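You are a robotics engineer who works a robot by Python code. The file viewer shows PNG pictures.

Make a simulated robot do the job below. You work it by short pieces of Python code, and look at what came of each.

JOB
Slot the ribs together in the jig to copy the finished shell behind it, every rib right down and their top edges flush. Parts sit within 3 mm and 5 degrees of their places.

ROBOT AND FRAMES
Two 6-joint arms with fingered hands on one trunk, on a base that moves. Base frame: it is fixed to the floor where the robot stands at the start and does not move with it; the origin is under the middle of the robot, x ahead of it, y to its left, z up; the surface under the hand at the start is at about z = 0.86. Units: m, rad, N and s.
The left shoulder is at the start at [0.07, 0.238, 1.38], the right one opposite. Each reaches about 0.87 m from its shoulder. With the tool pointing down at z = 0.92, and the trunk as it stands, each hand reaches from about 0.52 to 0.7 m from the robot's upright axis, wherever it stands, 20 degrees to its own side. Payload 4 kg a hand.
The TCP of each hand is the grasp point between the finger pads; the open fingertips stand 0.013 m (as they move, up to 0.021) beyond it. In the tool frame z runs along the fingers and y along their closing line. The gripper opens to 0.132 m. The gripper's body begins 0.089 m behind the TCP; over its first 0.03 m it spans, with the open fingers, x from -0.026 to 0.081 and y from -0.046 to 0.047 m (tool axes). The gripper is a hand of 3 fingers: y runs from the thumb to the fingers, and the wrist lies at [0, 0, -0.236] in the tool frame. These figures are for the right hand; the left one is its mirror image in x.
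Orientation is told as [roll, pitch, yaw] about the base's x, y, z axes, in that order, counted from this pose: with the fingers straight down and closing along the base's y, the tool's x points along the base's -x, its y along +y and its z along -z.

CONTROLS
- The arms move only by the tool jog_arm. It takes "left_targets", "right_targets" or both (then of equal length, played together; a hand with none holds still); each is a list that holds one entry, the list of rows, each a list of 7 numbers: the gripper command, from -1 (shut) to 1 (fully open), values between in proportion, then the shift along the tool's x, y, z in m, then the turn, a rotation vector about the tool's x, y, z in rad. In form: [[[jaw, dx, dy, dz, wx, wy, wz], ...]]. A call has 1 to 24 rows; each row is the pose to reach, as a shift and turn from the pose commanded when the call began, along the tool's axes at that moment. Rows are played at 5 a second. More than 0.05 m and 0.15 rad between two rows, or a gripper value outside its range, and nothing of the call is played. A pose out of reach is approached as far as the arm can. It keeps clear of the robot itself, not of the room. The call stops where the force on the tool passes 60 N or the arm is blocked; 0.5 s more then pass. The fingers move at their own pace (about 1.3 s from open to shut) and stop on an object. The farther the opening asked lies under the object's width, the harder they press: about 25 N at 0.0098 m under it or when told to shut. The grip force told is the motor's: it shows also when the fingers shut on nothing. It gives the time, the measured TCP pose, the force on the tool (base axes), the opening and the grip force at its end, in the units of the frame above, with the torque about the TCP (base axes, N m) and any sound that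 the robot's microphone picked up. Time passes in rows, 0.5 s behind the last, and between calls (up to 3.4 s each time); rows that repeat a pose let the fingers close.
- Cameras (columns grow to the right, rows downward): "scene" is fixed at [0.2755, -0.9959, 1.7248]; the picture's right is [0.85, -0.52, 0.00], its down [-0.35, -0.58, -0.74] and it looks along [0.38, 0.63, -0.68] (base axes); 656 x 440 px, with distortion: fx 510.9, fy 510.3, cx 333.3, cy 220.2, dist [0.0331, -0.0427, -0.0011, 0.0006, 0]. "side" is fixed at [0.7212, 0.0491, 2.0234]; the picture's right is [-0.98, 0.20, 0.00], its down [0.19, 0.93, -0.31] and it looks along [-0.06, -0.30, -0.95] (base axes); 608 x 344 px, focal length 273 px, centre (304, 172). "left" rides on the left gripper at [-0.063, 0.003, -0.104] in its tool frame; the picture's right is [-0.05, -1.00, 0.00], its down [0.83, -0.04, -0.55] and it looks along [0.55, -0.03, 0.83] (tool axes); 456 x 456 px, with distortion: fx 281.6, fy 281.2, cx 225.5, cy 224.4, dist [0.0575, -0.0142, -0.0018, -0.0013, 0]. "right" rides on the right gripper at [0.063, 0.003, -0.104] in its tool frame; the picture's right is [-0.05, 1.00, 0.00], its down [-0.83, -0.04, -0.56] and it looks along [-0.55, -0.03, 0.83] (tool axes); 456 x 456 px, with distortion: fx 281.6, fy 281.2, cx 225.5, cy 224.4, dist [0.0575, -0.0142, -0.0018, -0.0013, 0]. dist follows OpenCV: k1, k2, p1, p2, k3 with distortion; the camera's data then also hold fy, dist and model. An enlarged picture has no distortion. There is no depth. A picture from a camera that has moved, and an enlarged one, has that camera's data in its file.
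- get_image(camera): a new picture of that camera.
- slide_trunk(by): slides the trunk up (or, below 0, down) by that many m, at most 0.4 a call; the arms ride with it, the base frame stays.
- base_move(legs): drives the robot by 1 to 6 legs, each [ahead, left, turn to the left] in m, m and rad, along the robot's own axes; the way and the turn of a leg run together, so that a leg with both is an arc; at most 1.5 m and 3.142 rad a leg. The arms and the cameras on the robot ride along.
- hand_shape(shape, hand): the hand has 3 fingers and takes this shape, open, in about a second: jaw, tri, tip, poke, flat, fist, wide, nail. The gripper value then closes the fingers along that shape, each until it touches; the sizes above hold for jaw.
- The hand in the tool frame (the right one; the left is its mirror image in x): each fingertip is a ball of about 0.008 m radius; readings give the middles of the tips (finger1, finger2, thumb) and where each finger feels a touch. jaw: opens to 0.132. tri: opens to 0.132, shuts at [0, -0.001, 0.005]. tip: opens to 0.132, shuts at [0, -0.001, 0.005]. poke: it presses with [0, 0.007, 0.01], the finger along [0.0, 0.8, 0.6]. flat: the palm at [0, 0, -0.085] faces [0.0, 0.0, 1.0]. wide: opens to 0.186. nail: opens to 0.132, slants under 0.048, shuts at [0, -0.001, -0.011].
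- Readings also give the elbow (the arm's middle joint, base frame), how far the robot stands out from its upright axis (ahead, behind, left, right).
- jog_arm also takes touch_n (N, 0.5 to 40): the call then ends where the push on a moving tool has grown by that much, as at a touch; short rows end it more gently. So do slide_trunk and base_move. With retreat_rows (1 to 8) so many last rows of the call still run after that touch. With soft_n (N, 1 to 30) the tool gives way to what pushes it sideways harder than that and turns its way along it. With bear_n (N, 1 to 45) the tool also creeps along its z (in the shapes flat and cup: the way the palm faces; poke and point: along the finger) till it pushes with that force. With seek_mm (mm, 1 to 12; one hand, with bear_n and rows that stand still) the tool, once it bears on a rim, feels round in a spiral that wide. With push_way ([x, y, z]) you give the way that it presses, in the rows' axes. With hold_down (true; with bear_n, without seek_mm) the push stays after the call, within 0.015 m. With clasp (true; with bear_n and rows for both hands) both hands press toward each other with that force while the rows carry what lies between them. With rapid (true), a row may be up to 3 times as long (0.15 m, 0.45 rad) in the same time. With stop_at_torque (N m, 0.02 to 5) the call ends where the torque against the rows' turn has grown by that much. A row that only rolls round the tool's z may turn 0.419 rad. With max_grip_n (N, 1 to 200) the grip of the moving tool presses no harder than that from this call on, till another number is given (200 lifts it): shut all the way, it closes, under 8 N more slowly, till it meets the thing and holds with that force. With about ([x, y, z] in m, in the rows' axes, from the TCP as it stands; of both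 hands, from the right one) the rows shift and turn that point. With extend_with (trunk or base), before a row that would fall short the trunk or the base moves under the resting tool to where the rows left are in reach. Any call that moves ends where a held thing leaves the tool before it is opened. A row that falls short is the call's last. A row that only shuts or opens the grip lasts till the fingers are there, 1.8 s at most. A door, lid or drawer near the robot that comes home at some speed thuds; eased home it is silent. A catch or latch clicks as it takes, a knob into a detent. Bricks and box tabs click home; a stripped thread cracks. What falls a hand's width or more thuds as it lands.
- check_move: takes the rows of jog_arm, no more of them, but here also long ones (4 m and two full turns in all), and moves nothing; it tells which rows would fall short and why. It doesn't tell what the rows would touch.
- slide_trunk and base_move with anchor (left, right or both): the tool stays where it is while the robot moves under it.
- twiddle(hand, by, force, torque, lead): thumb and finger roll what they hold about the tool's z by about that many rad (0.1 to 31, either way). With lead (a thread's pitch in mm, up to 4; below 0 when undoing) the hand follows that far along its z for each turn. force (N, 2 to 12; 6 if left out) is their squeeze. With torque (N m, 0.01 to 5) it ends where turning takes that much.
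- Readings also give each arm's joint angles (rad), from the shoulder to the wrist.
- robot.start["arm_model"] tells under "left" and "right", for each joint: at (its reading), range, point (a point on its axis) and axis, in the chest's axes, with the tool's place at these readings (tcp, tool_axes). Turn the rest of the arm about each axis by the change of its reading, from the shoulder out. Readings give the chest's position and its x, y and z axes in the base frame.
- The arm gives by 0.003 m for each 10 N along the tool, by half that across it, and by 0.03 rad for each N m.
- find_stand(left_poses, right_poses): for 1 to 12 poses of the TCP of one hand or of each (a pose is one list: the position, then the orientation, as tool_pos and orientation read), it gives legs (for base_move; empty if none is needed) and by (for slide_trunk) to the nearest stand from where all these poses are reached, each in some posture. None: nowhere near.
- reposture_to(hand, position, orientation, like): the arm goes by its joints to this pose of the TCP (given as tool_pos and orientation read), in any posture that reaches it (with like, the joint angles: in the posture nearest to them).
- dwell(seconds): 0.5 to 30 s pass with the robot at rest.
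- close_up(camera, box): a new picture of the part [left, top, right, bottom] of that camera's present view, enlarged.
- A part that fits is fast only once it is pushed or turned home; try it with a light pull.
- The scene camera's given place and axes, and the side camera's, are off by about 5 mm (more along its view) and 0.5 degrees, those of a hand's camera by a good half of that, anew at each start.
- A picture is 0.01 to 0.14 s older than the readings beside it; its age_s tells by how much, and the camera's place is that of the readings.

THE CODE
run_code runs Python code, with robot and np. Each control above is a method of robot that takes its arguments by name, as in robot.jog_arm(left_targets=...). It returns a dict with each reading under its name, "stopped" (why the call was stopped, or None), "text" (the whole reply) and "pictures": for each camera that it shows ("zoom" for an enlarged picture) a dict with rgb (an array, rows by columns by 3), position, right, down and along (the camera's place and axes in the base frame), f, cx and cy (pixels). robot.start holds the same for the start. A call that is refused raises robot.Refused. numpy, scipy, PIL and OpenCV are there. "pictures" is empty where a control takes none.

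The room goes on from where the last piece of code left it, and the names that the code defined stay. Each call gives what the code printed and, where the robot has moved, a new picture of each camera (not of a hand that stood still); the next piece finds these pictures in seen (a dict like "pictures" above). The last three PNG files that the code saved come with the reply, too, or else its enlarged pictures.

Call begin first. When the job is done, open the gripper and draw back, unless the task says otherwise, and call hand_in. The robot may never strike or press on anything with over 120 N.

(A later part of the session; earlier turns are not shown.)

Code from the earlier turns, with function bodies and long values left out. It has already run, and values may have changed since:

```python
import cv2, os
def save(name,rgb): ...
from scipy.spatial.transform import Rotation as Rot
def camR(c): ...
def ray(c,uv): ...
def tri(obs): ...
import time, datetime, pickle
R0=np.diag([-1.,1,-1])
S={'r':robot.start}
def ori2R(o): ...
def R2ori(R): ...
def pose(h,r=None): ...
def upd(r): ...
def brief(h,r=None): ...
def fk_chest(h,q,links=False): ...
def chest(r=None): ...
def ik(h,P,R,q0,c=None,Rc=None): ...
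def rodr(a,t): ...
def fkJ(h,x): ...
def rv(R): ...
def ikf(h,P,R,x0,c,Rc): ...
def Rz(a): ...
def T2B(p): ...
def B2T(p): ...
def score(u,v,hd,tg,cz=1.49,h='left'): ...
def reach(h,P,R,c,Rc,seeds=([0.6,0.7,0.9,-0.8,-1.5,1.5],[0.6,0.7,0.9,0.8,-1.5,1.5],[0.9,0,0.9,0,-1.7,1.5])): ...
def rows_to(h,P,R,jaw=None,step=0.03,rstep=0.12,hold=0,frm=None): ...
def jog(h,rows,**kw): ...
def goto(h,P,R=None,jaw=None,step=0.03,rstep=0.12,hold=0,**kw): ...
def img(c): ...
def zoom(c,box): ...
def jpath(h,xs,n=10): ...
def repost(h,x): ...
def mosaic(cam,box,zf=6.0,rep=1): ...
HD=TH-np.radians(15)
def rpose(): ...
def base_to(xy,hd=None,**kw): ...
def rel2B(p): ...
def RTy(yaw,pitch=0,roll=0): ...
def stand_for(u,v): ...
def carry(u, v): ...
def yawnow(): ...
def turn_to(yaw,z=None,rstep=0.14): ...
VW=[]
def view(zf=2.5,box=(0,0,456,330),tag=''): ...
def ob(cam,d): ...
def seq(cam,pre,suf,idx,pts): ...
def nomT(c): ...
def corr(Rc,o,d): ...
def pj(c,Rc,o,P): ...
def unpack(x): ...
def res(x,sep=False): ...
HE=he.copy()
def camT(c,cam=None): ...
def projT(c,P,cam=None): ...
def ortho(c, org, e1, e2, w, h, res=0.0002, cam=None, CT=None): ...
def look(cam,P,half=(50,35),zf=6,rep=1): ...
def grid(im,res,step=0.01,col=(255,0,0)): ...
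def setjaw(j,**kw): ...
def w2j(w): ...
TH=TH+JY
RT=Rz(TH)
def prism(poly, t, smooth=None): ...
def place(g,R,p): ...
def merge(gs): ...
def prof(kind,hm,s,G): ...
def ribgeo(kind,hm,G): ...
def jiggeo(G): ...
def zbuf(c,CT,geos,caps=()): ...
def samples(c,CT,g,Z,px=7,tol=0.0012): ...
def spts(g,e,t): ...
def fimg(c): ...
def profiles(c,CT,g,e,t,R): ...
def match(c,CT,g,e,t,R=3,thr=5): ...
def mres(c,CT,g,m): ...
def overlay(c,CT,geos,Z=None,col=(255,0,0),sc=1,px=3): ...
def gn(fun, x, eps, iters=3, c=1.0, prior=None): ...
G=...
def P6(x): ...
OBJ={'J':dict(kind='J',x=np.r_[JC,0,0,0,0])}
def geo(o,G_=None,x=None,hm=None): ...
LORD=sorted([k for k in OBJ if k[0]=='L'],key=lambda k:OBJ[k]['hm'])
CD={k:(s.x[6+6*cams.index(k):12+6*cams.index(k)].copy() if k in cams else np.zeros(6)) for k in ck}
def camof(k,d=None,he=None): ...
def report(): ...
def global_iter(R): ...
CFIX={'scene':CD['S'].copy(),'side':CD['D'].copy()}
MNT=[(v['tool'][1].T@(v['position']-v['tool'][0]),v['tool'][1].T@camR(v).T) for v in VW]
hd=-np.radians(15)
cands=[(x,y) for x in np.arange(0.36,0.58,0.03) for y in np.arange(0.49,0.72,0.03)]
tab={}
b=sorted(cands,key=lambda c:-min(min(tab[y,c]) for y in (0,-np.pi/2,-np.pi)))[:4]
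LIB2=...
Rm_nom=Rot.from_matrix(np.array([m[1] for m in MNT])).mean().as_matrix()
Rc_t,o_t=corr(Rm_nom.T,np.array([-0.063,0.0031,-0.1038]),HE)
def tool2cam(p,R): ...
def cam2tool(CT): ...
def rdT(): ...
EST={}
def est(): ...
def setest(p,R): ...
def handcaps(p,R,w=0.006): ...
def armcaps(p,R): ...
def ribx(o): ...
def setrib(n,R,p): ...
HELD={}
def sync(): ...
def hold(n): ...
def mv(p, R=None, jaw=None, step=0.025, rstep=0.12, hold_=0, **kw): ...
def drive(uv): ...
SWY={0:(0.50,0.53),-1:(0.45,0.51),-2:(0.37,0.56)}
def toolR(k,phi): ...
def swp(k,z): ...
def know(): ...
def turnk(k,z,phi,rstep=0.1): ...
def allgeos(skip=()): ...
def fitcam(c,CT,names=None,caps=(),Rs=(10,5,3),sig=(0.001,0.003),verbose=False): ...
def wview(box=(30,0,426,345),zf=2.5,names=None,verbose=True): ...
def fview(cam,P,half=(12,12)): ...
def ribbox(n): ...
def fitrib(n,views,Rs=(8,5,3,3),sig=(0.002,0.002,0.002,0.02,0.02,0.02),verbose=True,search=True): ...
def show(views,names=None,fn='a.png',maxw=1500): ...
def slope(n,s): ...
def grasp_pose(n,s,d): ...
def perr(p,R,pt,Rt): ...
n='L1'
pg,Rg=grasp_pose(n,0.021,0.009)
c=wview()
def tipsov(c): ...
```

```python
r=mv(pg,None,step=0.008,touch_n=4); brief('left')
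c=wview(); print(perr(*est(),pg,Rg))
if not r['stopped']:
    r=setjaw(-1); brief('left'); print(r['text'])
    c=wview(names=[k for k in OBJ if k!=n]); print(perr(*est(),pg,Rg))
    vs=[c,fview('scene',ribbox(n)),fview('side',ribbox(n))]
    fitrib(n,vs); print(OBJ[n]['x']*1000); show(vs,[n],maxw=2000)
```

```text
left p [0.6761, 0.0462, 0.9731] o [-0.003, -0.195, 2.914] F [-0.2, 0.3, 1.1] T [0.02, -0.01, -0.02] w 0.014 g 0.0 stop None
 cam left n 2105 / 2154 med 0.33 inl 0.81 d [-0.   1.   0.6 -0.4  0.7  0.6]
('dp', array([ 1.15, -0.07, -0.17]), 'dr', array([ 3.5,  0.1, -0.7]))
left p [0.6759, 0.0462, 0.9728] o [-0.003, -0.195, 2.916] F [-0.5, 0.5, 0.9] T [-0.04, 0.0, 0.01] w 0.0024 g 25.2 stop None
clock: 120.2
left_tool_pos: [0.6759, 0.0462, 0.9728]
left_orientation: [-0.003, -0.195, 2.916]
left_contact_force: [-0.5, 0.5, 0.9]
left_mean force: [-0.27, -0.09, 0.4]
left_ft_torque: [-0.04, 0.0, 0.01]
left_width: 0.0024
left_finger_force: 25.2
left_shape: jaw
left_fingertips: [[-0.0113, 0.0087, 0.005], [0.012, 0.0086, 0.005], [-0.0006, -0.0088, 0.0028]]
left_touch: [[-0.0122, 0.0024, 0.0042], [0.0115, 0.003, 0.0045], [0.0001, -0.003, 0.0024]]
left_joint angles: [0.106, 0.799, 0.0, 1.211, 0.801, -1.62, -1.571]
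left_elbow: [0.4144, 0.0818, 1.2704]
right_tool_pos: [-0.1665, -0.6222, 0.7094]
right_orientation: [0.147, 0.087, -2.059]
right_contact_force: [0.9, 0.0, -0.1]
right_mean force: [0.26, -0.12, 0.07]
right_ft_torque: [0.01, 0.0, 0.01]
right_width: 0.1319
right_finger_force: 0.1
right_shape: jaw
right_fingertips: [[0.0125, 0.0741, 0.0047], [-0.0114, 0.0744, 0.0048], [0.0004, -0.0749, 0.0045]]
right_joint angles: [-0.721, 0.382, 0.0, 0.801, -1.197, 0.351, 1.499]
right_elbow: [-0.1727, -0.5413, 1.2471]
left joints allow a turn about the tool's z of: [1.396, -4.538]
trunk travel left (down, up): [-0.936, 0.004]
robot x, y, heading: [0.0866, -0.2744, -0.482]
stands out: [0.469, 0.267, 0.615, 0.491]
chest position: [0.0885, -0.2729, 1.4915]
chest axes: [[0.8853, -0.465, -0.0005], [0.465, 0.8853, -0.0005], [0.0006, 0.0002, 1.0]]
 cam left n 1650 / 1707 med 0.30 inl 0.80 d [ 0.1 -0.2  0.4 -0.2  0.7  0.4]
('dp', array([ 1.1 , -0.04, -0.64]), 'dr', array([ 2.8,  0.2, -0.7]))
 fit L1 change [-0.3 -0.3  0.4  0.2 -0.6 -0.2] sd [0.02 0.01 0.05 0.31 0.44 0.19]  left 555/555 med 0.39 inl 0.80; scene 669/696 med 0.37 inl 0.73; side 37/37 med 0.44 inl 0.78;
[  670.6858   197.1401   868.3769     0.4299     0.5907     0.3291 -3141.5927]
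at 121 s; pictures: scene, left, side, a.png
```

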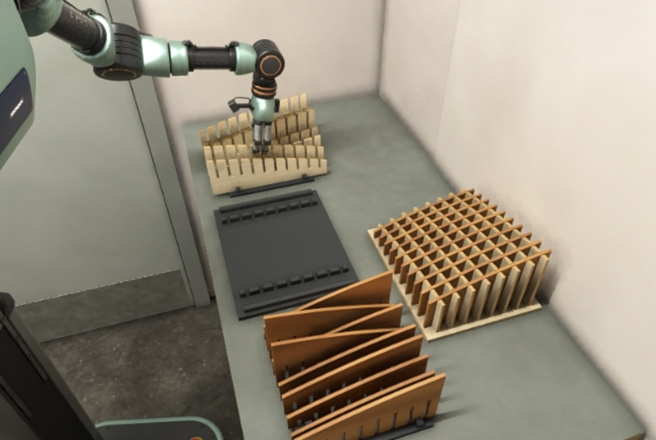

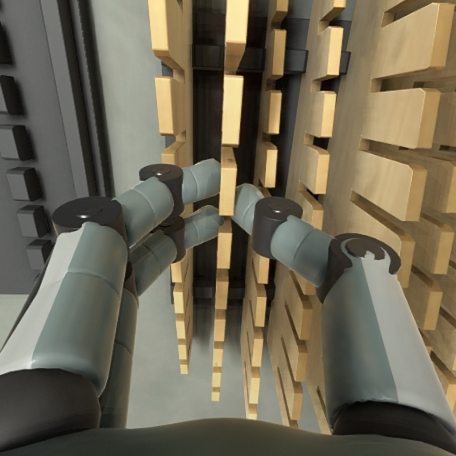

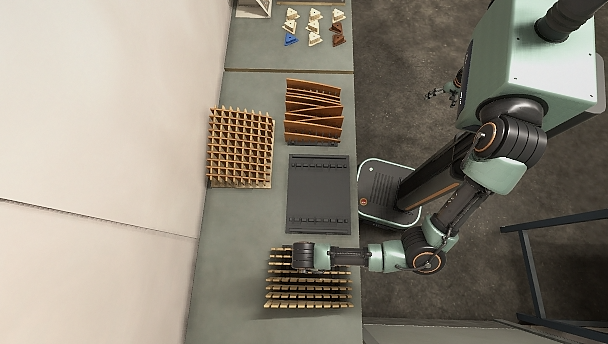

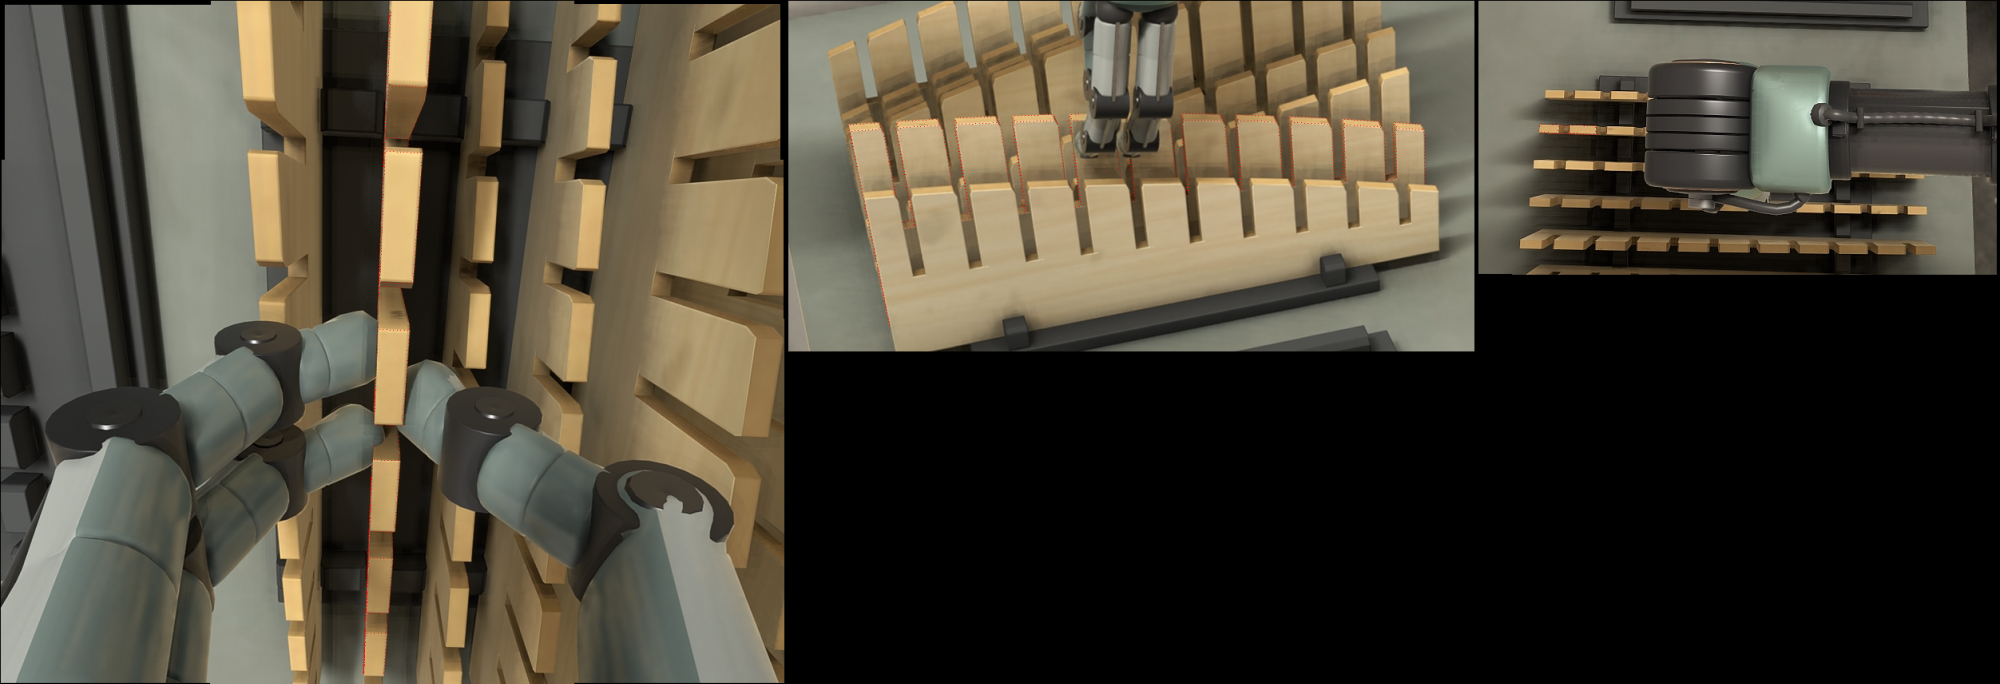

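```python
hold(n); print(HELD['p']*1000, rv(HELD['R']))
r=mv(est()[0]+[0,0,0.03],None,step=0.006); brief('left'); print(r['left_touch'],r['left_fingertips'])
def measure(n,cams=('scene','side'),search=True,fn='a.png'):
    c=wview(); vs=[c]+[fview(k,ribbox(n)) for k in cams]
    fitrib(n,vs,search=search); print(' pose',n,(OBJ[n]['x'][:6]*1000).round(2))
    if fn: show(vs,[n],fn,maxw=1700)
    return vs
vs=measure(n)
```

```text
[40.6603 -0.042  97.254 ] [-0.0002 -2.9471  0.0044]
left p [0.6746, 0.0461, 1.0033] o [-0.005, -0.193, 2.914] F [-0.5, -0.4, -0.7] T [-0.03, 0.01, -0.02] w 0.0024 g 24.7 stop None
[[-0.0121, 0.003, 0.0054], [0.0118, 0.0028, 0.0039], [-0.0002, -0.0028, 0.0031]] [[-0.0113, 0.0087, 0.005], [0.012, 0.0086, 0.005], [-0.0006, -0.0088, 0.0028]]
 cam left n 1999 / 2047 med 0.31 inl 0.83 d [ 0.7 -0.8 -0.7  0.4 -1.  -1.1]
 fit L1 change [ 0.   0.2  0.2 -2.7 -5.7 -2.1] sd [0.02 0.01 0.05 0.34 0.41 0.21]  left 465/494 med 0.18 inl 0.89; scene 798/818 med 0.33 inl 0.71; side 41/41 med 0.38 inl 0.71;
 pose L1 [669.08 198.04 898.83   4.54   5.98  -2.4 ]
at 123 s; pictures: scene, left, side, a.png
```

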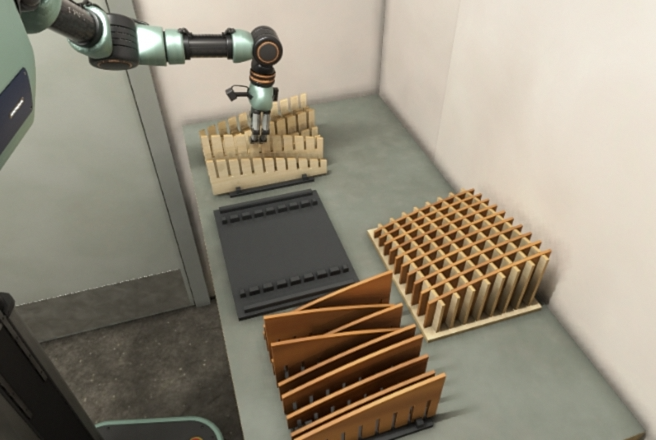

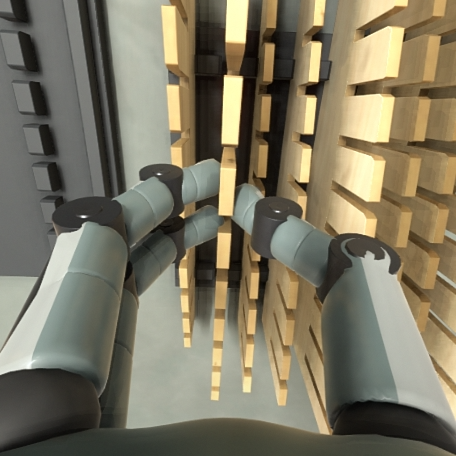

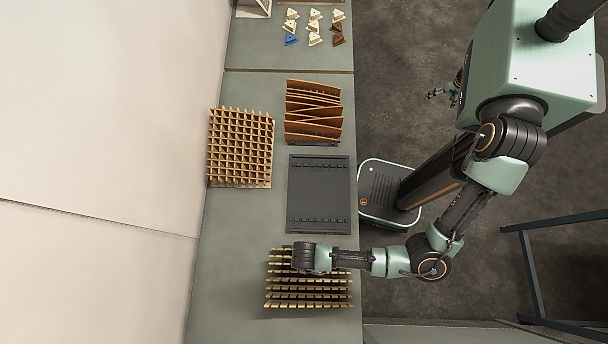

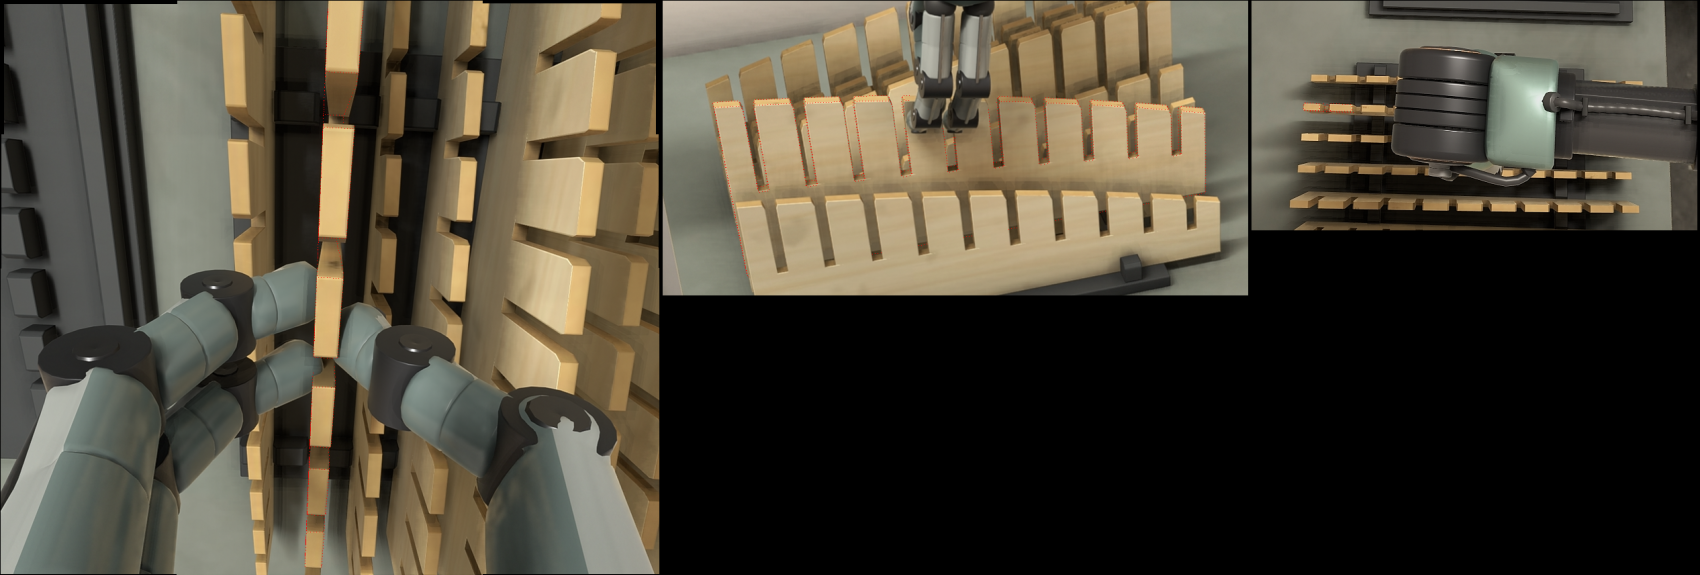

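```python
RACKX={k:OBJ[k]['x'].copy() for k in OBJ if k[0] in 'LD'}
RACKX['L1']=np.array([0.67042,0.19687,0.86803,0,0,0.0008,np.pi])
def jigL(i):
    R,p=P6(OBJ['J']['x']); return R@Rz(-np.pi/2),p+R@[(i-3.5)*0.03,0,0]
def jigD(j):
    R,p=P6(OBJ['J']['x']); return R,p+R@[0,-(j-4.5)*0.03,0]
def rackL(i): return Rz(0.0009),np.array([0.6705,0.16990+0.027*i,0.86803])
def toolfor(Rr,pr):
    R=Rr@HELD['R'].T; return pr-R@HELD['p'],R
ZT=1.027
def transport(goal,k,zt=ZT):
    n=HELD['n']; Rr,pr=ribx(OBJ[n]); p,R=est(); phi=np.arcsin(-R[2,0])
    z=p[2]+zt-pr[2]
    r=mv([p[0],p[1],z],None,step=0.012); assert 'bad' not in r
    if abs(know()-k)>0.2: turnk(k,z,phi,rstep=0.07)
    pt,Rt=toolfor(goal[0],goal[1]); drive(pt[:2])
    r=mv([pt[0],pt[1],z],Rt,step=0.012); assert 'bad' not in r
def riberr(goal,verbose=True):
    n=HELD['n'] if HELD else LAST; Rr,pr=ribx(OBJ[n]); Rg,pg=goal
    dp=Rg.T@(pr-pg); dr=rv(Rg.T@Rr)
    if verbose: print(' rib err along %.2f lat %.2f up %.2f mm | lean %.1f pitch %.1f yaw %.1f mrad'%(*(dp*1000),*(dr*1000)))
    return dp,dr
def ribto(goal,up,rot=True,**kw):
    Rg,pg=goal
    if not rot: Rg=ribx(OBJ[HELD['n']])[0]
    return mv(*toolfor(Rg,pg+[0,0,up]),**kw)
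goal=jigL(7); transport(goal,-1); brief('left')
r=ribto(goal,0.035,step=0.012,touch_n=4); brief('left')
vs=measure(n); riberr(goal)
```

```text
left p [0.7067, -0.2554, 1.1309] o [0.002, -0.192, -1.799] F [0.7, -0.2, -1.0] T [0.0, 0.0, 0.03] w 0.0024 g 25.4 stop None
left p [0.707, -0.2564, 1.0084] o [0.002, -0.194, -1.799] F [-0.3, 0.7, -1.5] T [-0.02, 0.02, 0.0] w 0.0024 g 25.2 stop None
 cam left n 813 / 894 med 0.29 inl 0.81 d [-0.6  2.2  1.2 -3.1  3.7 -0.9]
 fit L1 change [  0.1  -0.2  -0.2 -32.2  -2.2   0.1] sd [0.03 0.01 0.06 0.44 0.67 0.22]  left 304/307 med 0.20 inl 0.93; scene 464/471 med 0.51 inl 0.64; side 136/138 med 0.43 inl 0.79;
 pose L1 [743.31 -69.24 904.85  -5.13  29.02  -1.71]
 rib err along -1.56 lat -2.30 up 34.37 mm | lean -29.0 pitch -5.1 yaw -2.1 mrad
at 140 s; pictures: scene, right, left, side, a.png
```

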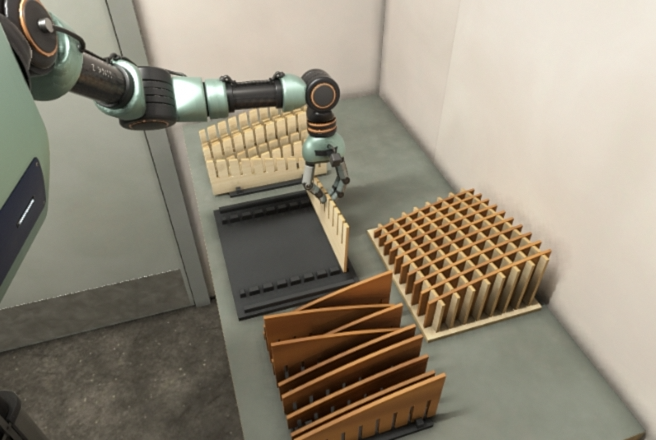

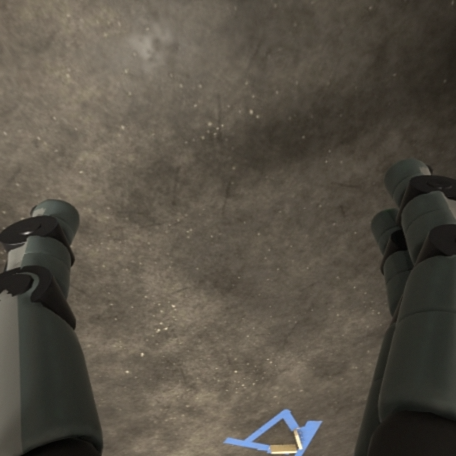

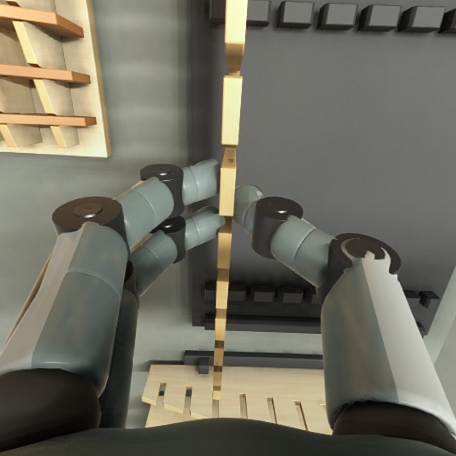

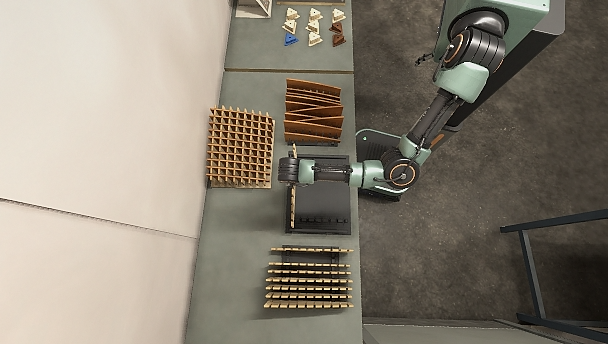

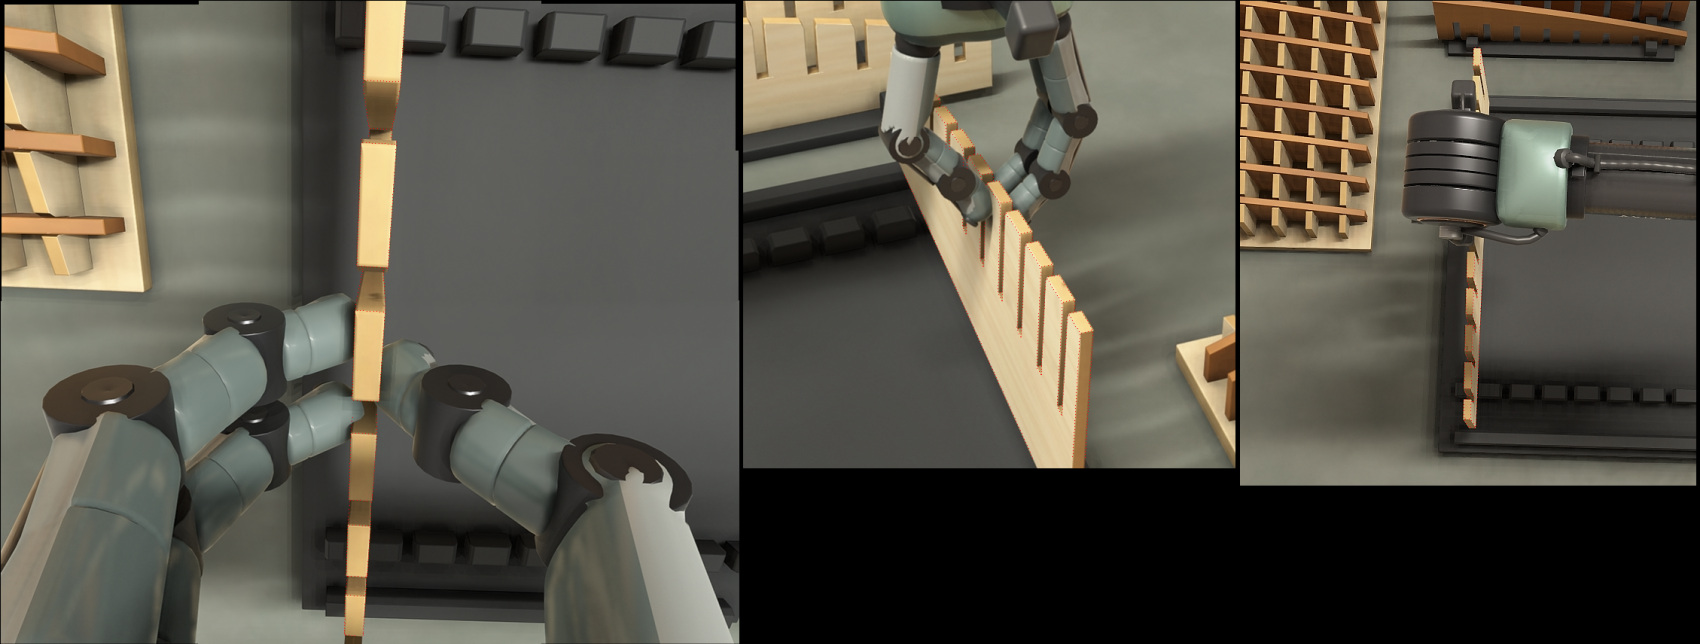

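```python
def ribbox(n): return geo(OBJ[n])['V']
r=ribto(goal,0.018,step=0.006,touch_n=4); brief('left'); print(S['r']['clock'])
vs=measure(n); riberr(goal); print(S['r']['clock'])
r=ribto(goal,0.017,step=0.006,touch_n=4); print(S['r']['clock'])
vs=measure(n); riberr(goal); print(S['r']['clock'])
```

```text
left p [0.7055, -0.258, 0.9921] o [0.028, -0.186, -1.792] F [-0.2, 0.6, -2.1] T [0.02, -0.04, 0.0] w 0.0024 g 24.8 stop None
140.6
 cam left n 748 / 786 med 0.29 inl 0.81 d [-1.5  0.2 -0.8  0.2 -6.1  4.3]
 fit L1 change [-0.   0.  -0.1 -1.8  0.5  0.1] sd [0.03 0.01 0.06 0.36 0.64 0.2 ]  left 307/309 med 0.19 inl 0.92; scene 509/516 med 0.38 inl 0.75; side 135/135 med 0.38 inl 0.78;
 pose L1 [745.64 -70.88 889.25   0.3    5.68   6.83]
 rib err along 0.07 lat 0.03 up 18.77 mm | lean -5.7 pitch 0.3 yaw 6.4 mrad
141.1
141.8
 cam left n 724 / 752 med 0.30 inl 0.83 d [ 0.5  0.4  0.7 -3.2  2.2 -1.6]
 fit L1 change [-0.  -0.  -0.  -0.8  0.1 -0.1] sd [0.03 0.01 0.06 0.35 0.64 0.19]  left 307/308 med 0.14 inl 0.94; scene 520/524 med 0.31 inl 0.81; side 135/135 med 0.33 inl 0.91;
 pose L1 [745.55 -70.87 886.75  -2.95  -0.71  -2.06]
 rib err along 0.07 lat -0.06 up 16.27 mm | lean 0.7 pitch -3.0 yaw -2.5 mrad
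142.3
at 142 s; pictures: scene, left, side, a.png
```

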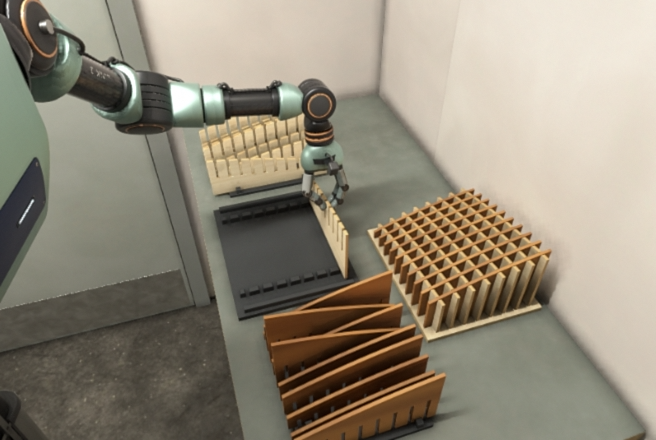

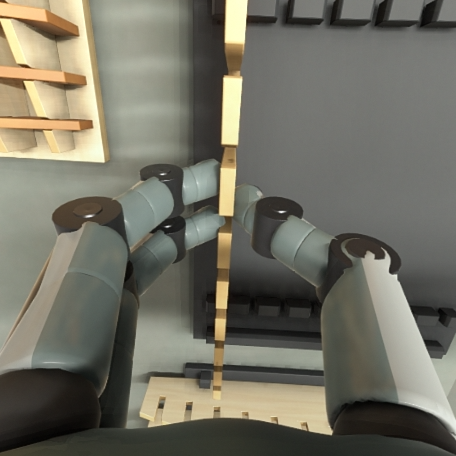

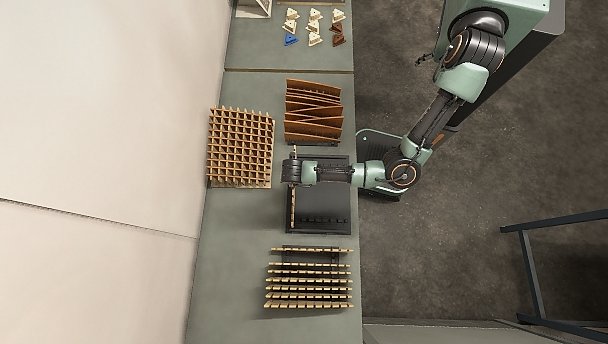

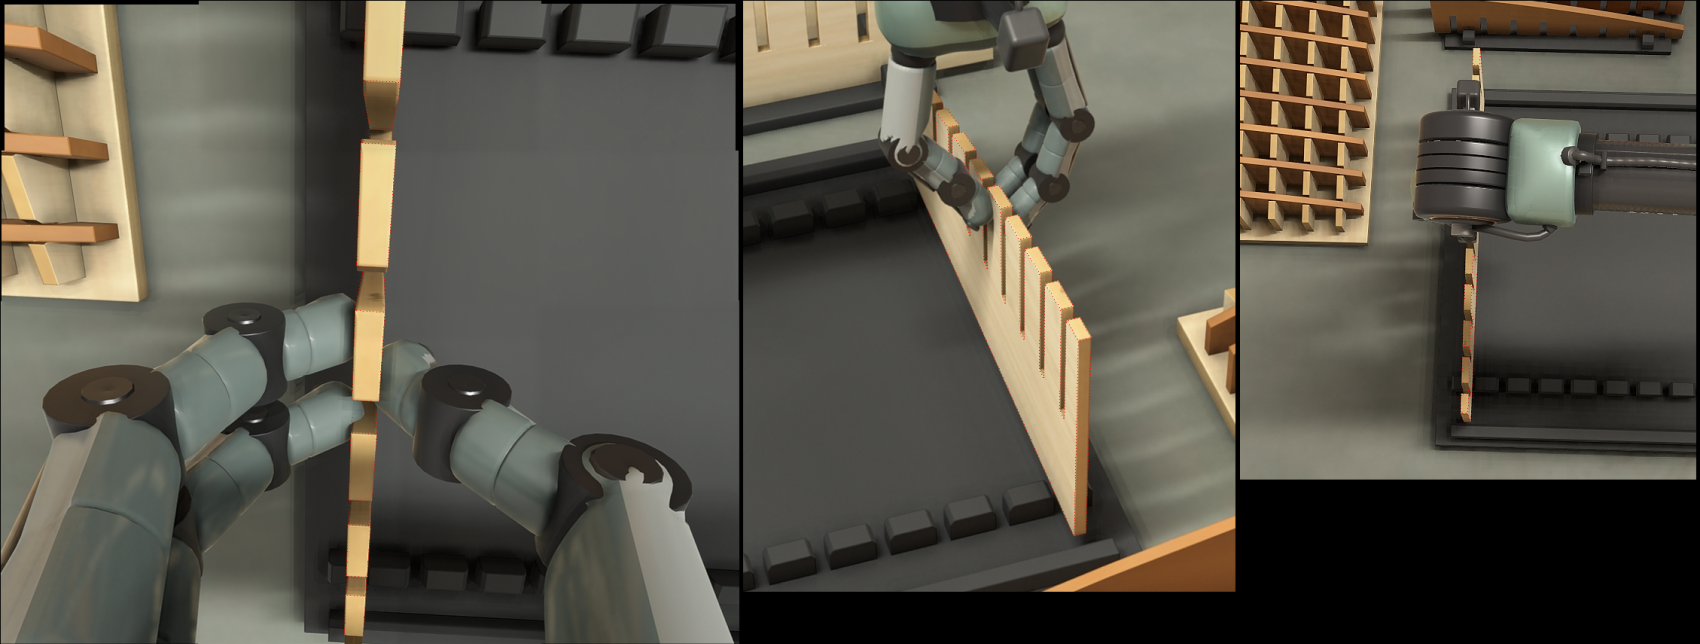

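```python
r=ribto(goal,-0.0004,rot=False,step=0.003,touch_n=5); brief('left')
vs=measure(n); riberr(goal)
```

```text
left p [0.7055, -0.2589, 0.9754] o [0.035, -0.19, -1.804] F [-0.2, 0.0, -1.4] T [-0.01, 0.04, -0.02] w 0.0028 g 24.9 stop None
 cam left n 571 / 593 med 0.29 inl 0.82 d [-0.4  0.4 -1.  -0.2  0.3  0.2]
 fit L1 change [ 0.  -0.  -0.  -0.9  3.6  1.9] sd [0.02 0.01 0.06 0.37 0.69 0.19]  left 311/311 med 0.17 inl 0.95; scene 499/501 med 0.31 inl 0.85; side 131/132 med 0.29 inl 0.93;
 pose L1 [745.94 -70.49 871.15   0.48  -0.24  -0.1 ]
 rib err along -0.31 lat 0.33 up 0.67 mm | lean 0.2 pitch 0.5 yaw -0.5 mrad
at 144 s; pictures: scene, left, side, a.png
```

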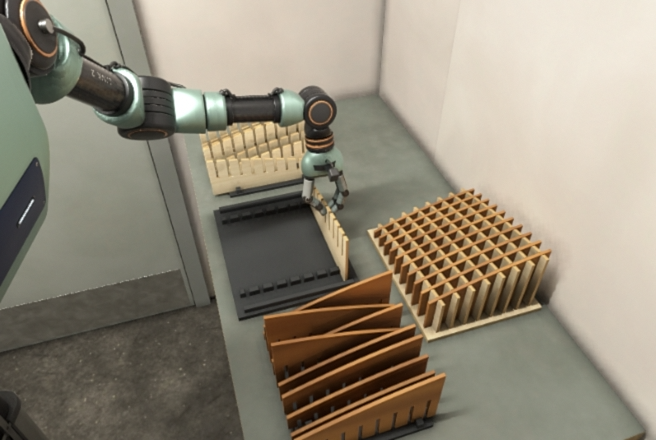

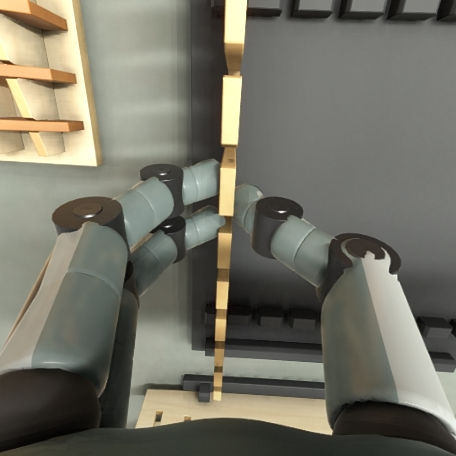

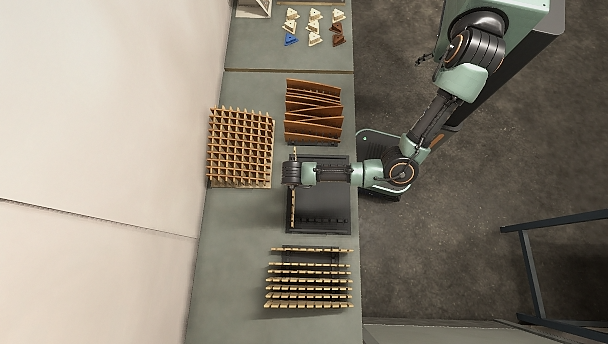

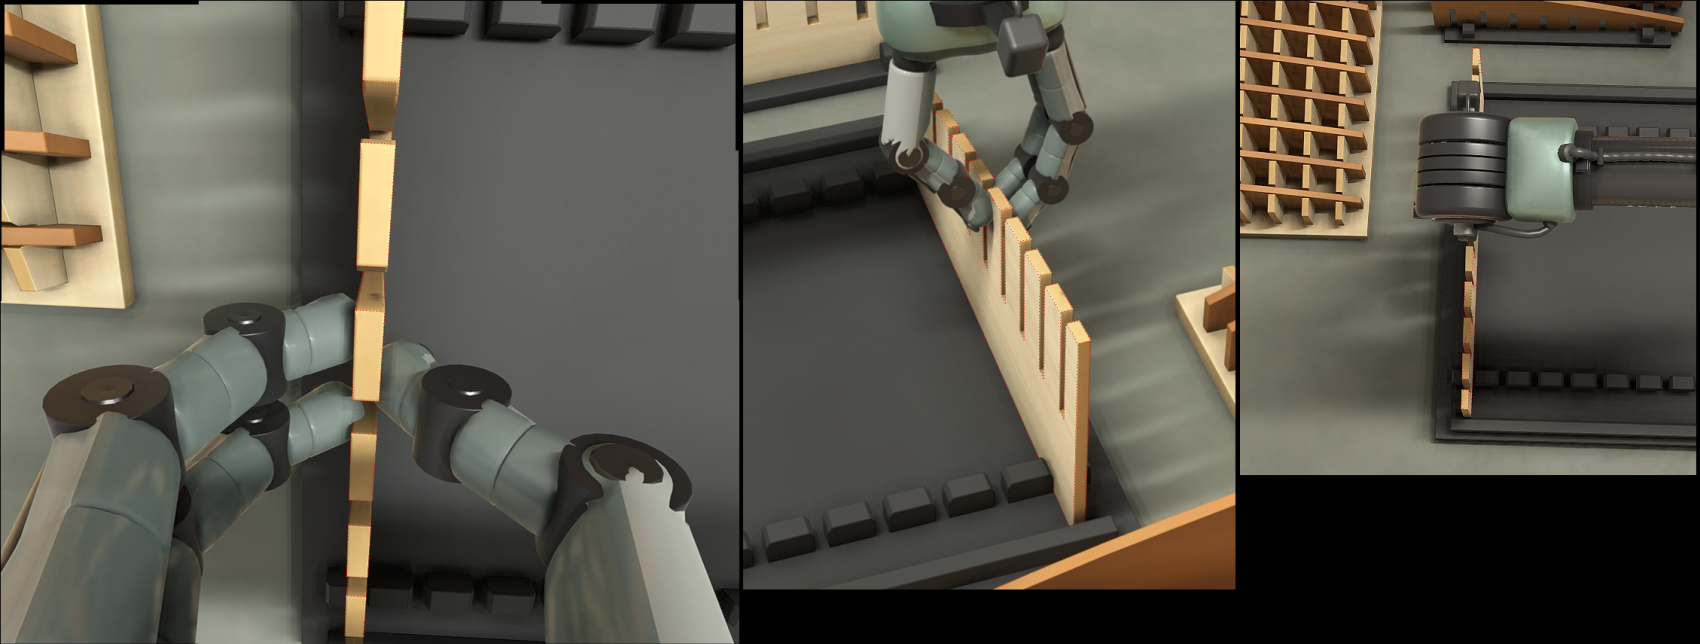

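```python
r=mv(est()[0]-[0,0,0.0012],None,step=0.0006,touch_n=3,hold_=2); brief('left'); print(r.get('left_mean force'))
def release(w=0.012,up=0.035):
    global LAST
    LAST=HELD['n']; HELD.clear()
    r=setjaw(w2j(w)); brief('left')
    r=mv(est()[0]+[0,0,up],None,step=0.007)
release(); vs=measure(n); riberr(goal)
```

```text
STOPPED stopped in row 4 (left hand): the force on the tool changed by as much as was asked; the commanded pose now lies on the row's line, as far along as the tool got
left p [0.7053, -0.2587, 0.9753] o [0.037, -0.189, -1.805] F [0.6, -0.9, 0.1] T [-0.02, 0.03, 0.01] w 0.0029 g 25.5 stop stopped in row 4 (left hand): the force on the tool changed by as much as was asked; the commanded pose now lies on the row's line, as far along as the tool got
[0.09, 1.18, 3.88]
left p [0.7069, -0.2573, 0.9749] o [0.037, -0.189, -1.805] F [-0.4, -0.8, 0.2] T [0.02, 0.02, -0.02] w 0.0123 g 0.0 stop None
 cam left n 1187 / 1218 med 0.29 inl 0.84 d [-0.2  0.3  0.1 -0.  -1.9 -0.4]
 fit L1 change [ 0.   0.   0.1 -0.6 -0.  -1.3] sd [0.03 0.01 0.07 0.38 0.58 0.19]  left 335/335 med 0.13 inl 0.95; scene 513/521 med 0.29 inl 0.94; side 128/128 med 0.18 inl 0.94;
 pose L1 [745.78 -70.34 871.18   0.44   0.4   -1.42]
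 rib err along -0.46 lat 0.17 up 0.70 mm | lean -0.4 pitch 0.4 yaw -1.9 mrad
at 149 s; pictures: scene, left, side, a.png
```

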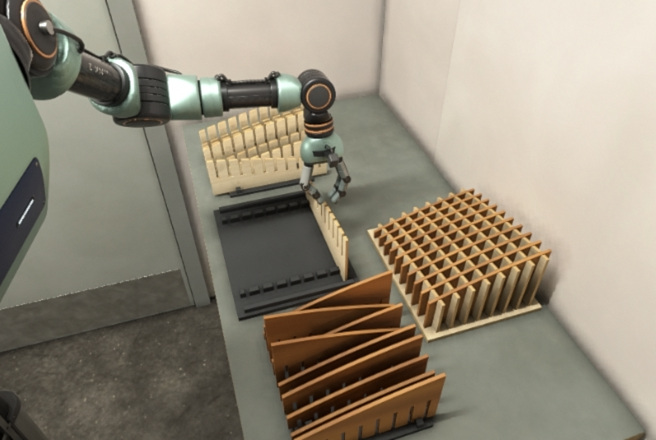

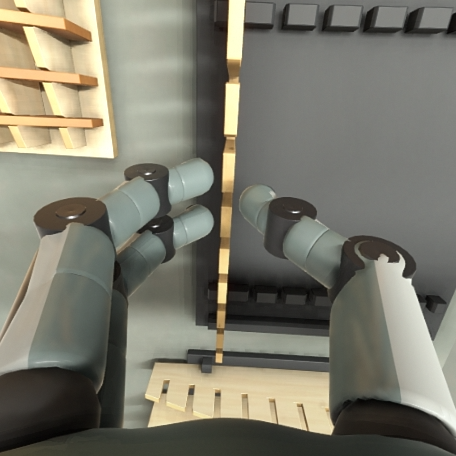

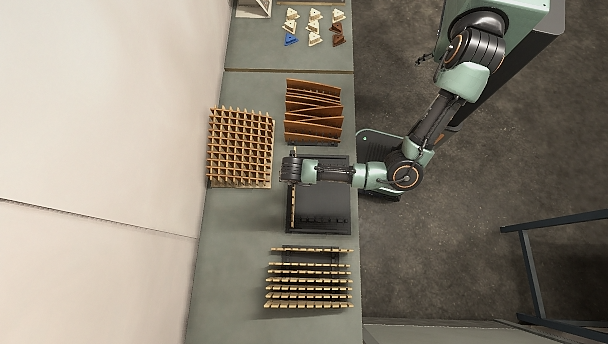

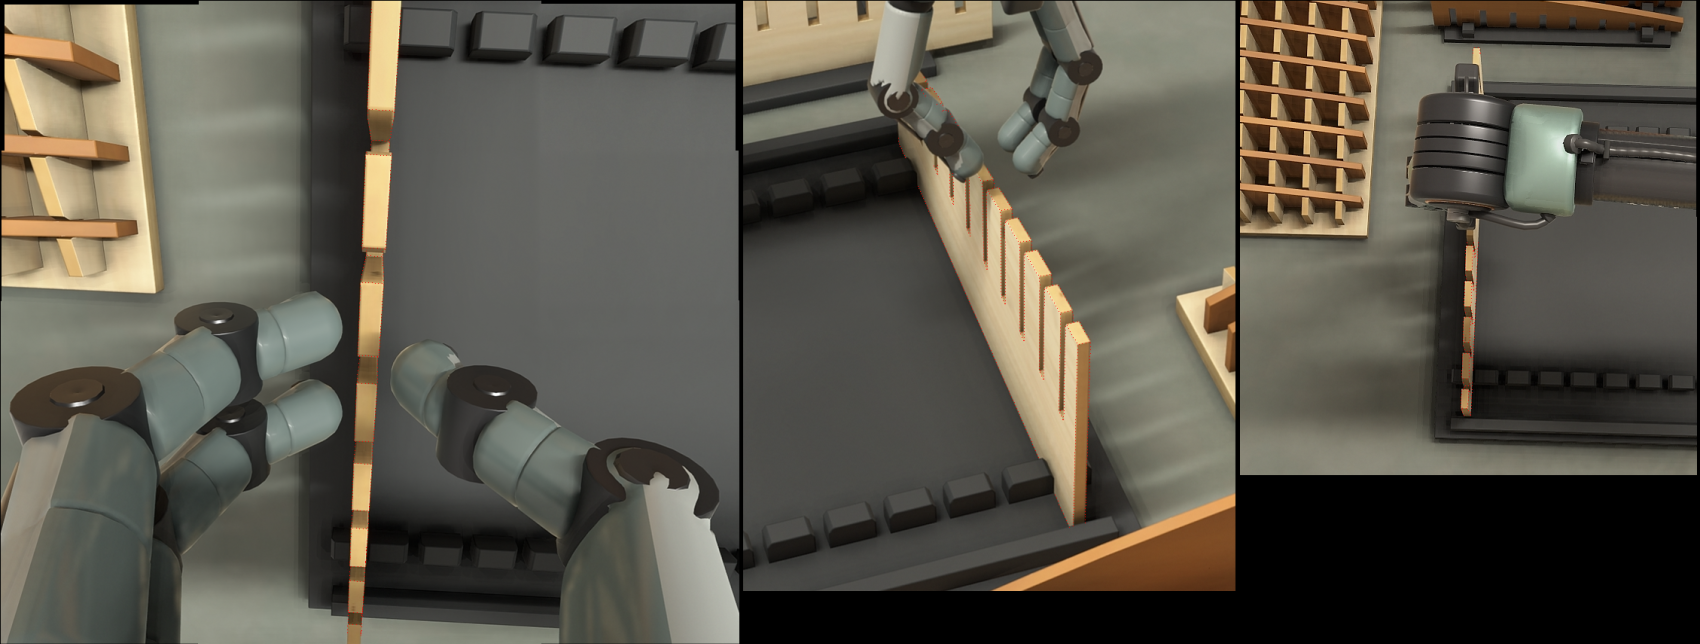

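```python
save('a.png',vs[0]['rgb']); save('b.png',cv2.resize(vs[1]['rgb'][:300,130:530],None,fx=3,fy=3,interpolation=cv2.INTER_CUBIC)); print(S['r']['left_fingertips'])
```

```text
[[-0.012, 0.014, 0.005], [0.0124, 0.0125, 0.0045], [-0.0002, -0.0155, 0.0044]]
at 149 s; pictures: a.png, b.png
```

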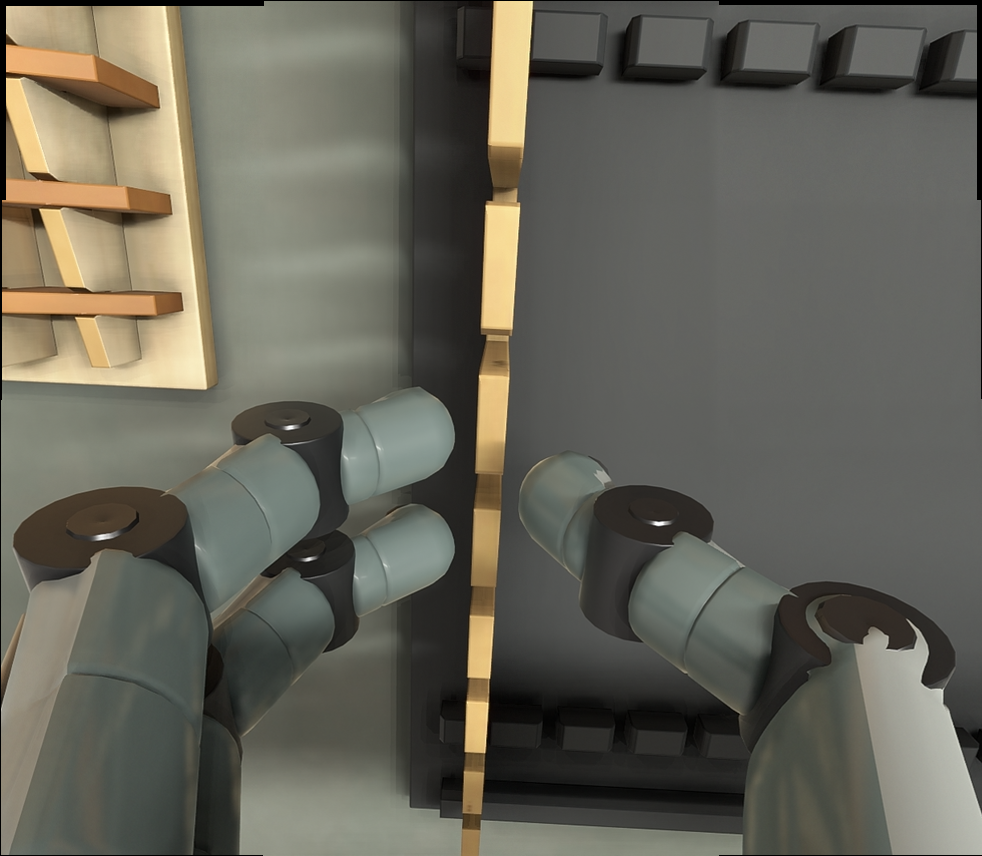

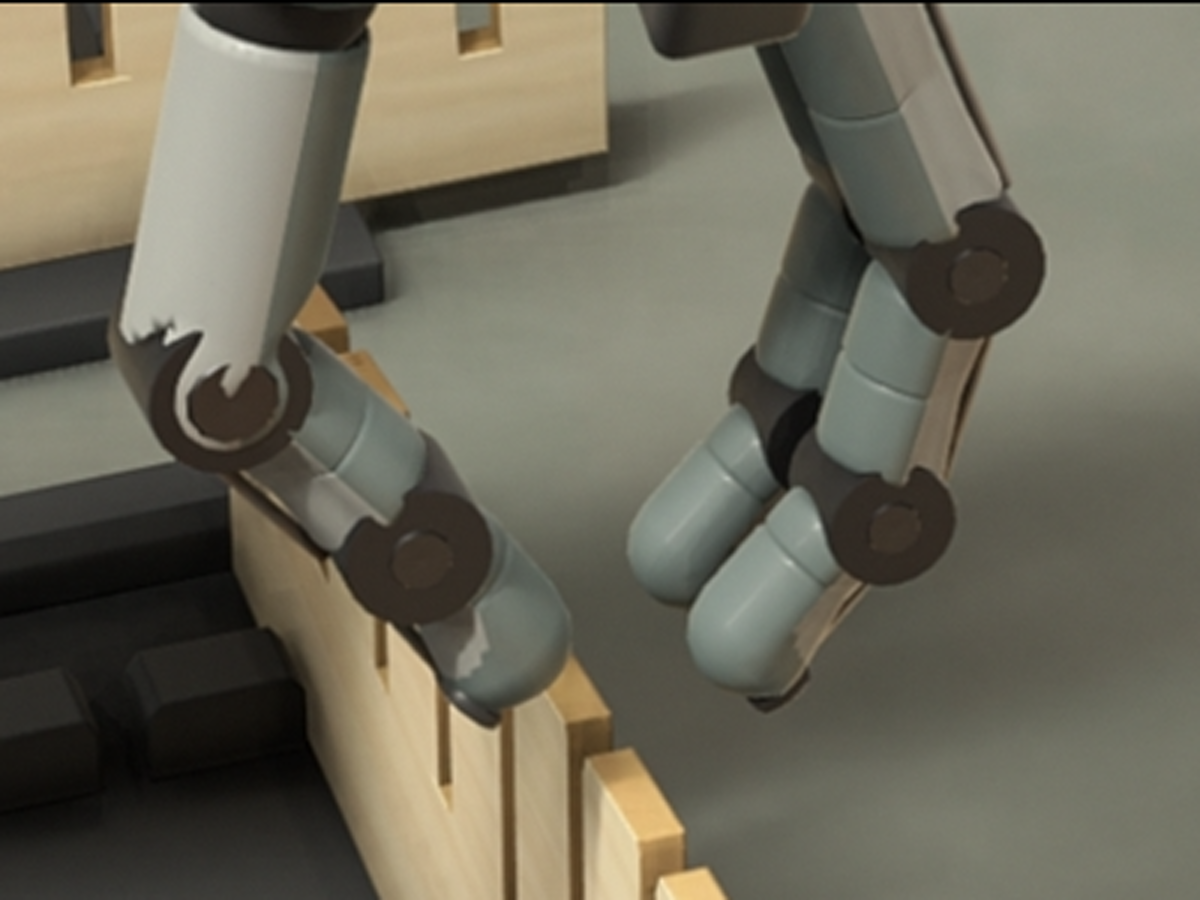

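```python
def triT(obs):
    A=np.zeros((3,3));b=np.zeros(3)
    for c,uv in obs:
        Rc,o=c['CT']; d=Rc.T@np.array([(uv[0]-c['cx'])/c['f'],(uv[1]-c['cy'])/c['f'],1]); d/=np.linalg.norm(d); M=np.eye(3)-np.outer(d,d); A+=M; b+=M@o
    return np.linalg.solve(A,b)
p,R=est()
for nm,a,b in [('f dist',(288,419),(896,528)),('f mid',(102,520),(979,276)),('t dist',(653,510),(423,560)),('t mid',(866,621),(233,404)),('f tip',(413,429),(752,632)),('t tip',(565,496),(500,640))]:
    print(nm,(R.T@(triT([(vs[0],a),(vs[1],((b[0]+.5)/3-.5+130,(b[1]+.5)/3-.5))])-p)*1000).round(1))
```

```text
f dist [-19.8  30.3  -8.4]
f mid [-20.5  43.3 -39.9]
t dist [ -9.7 -25.3 -13.3]
t mid [-10.9 -45.8 -40.4]
f tip [-13.2  12.9   4.9]
t tip [ -1.  -14.9   5.3]
at 149 s; pictures: none, as the robot has not moved
```

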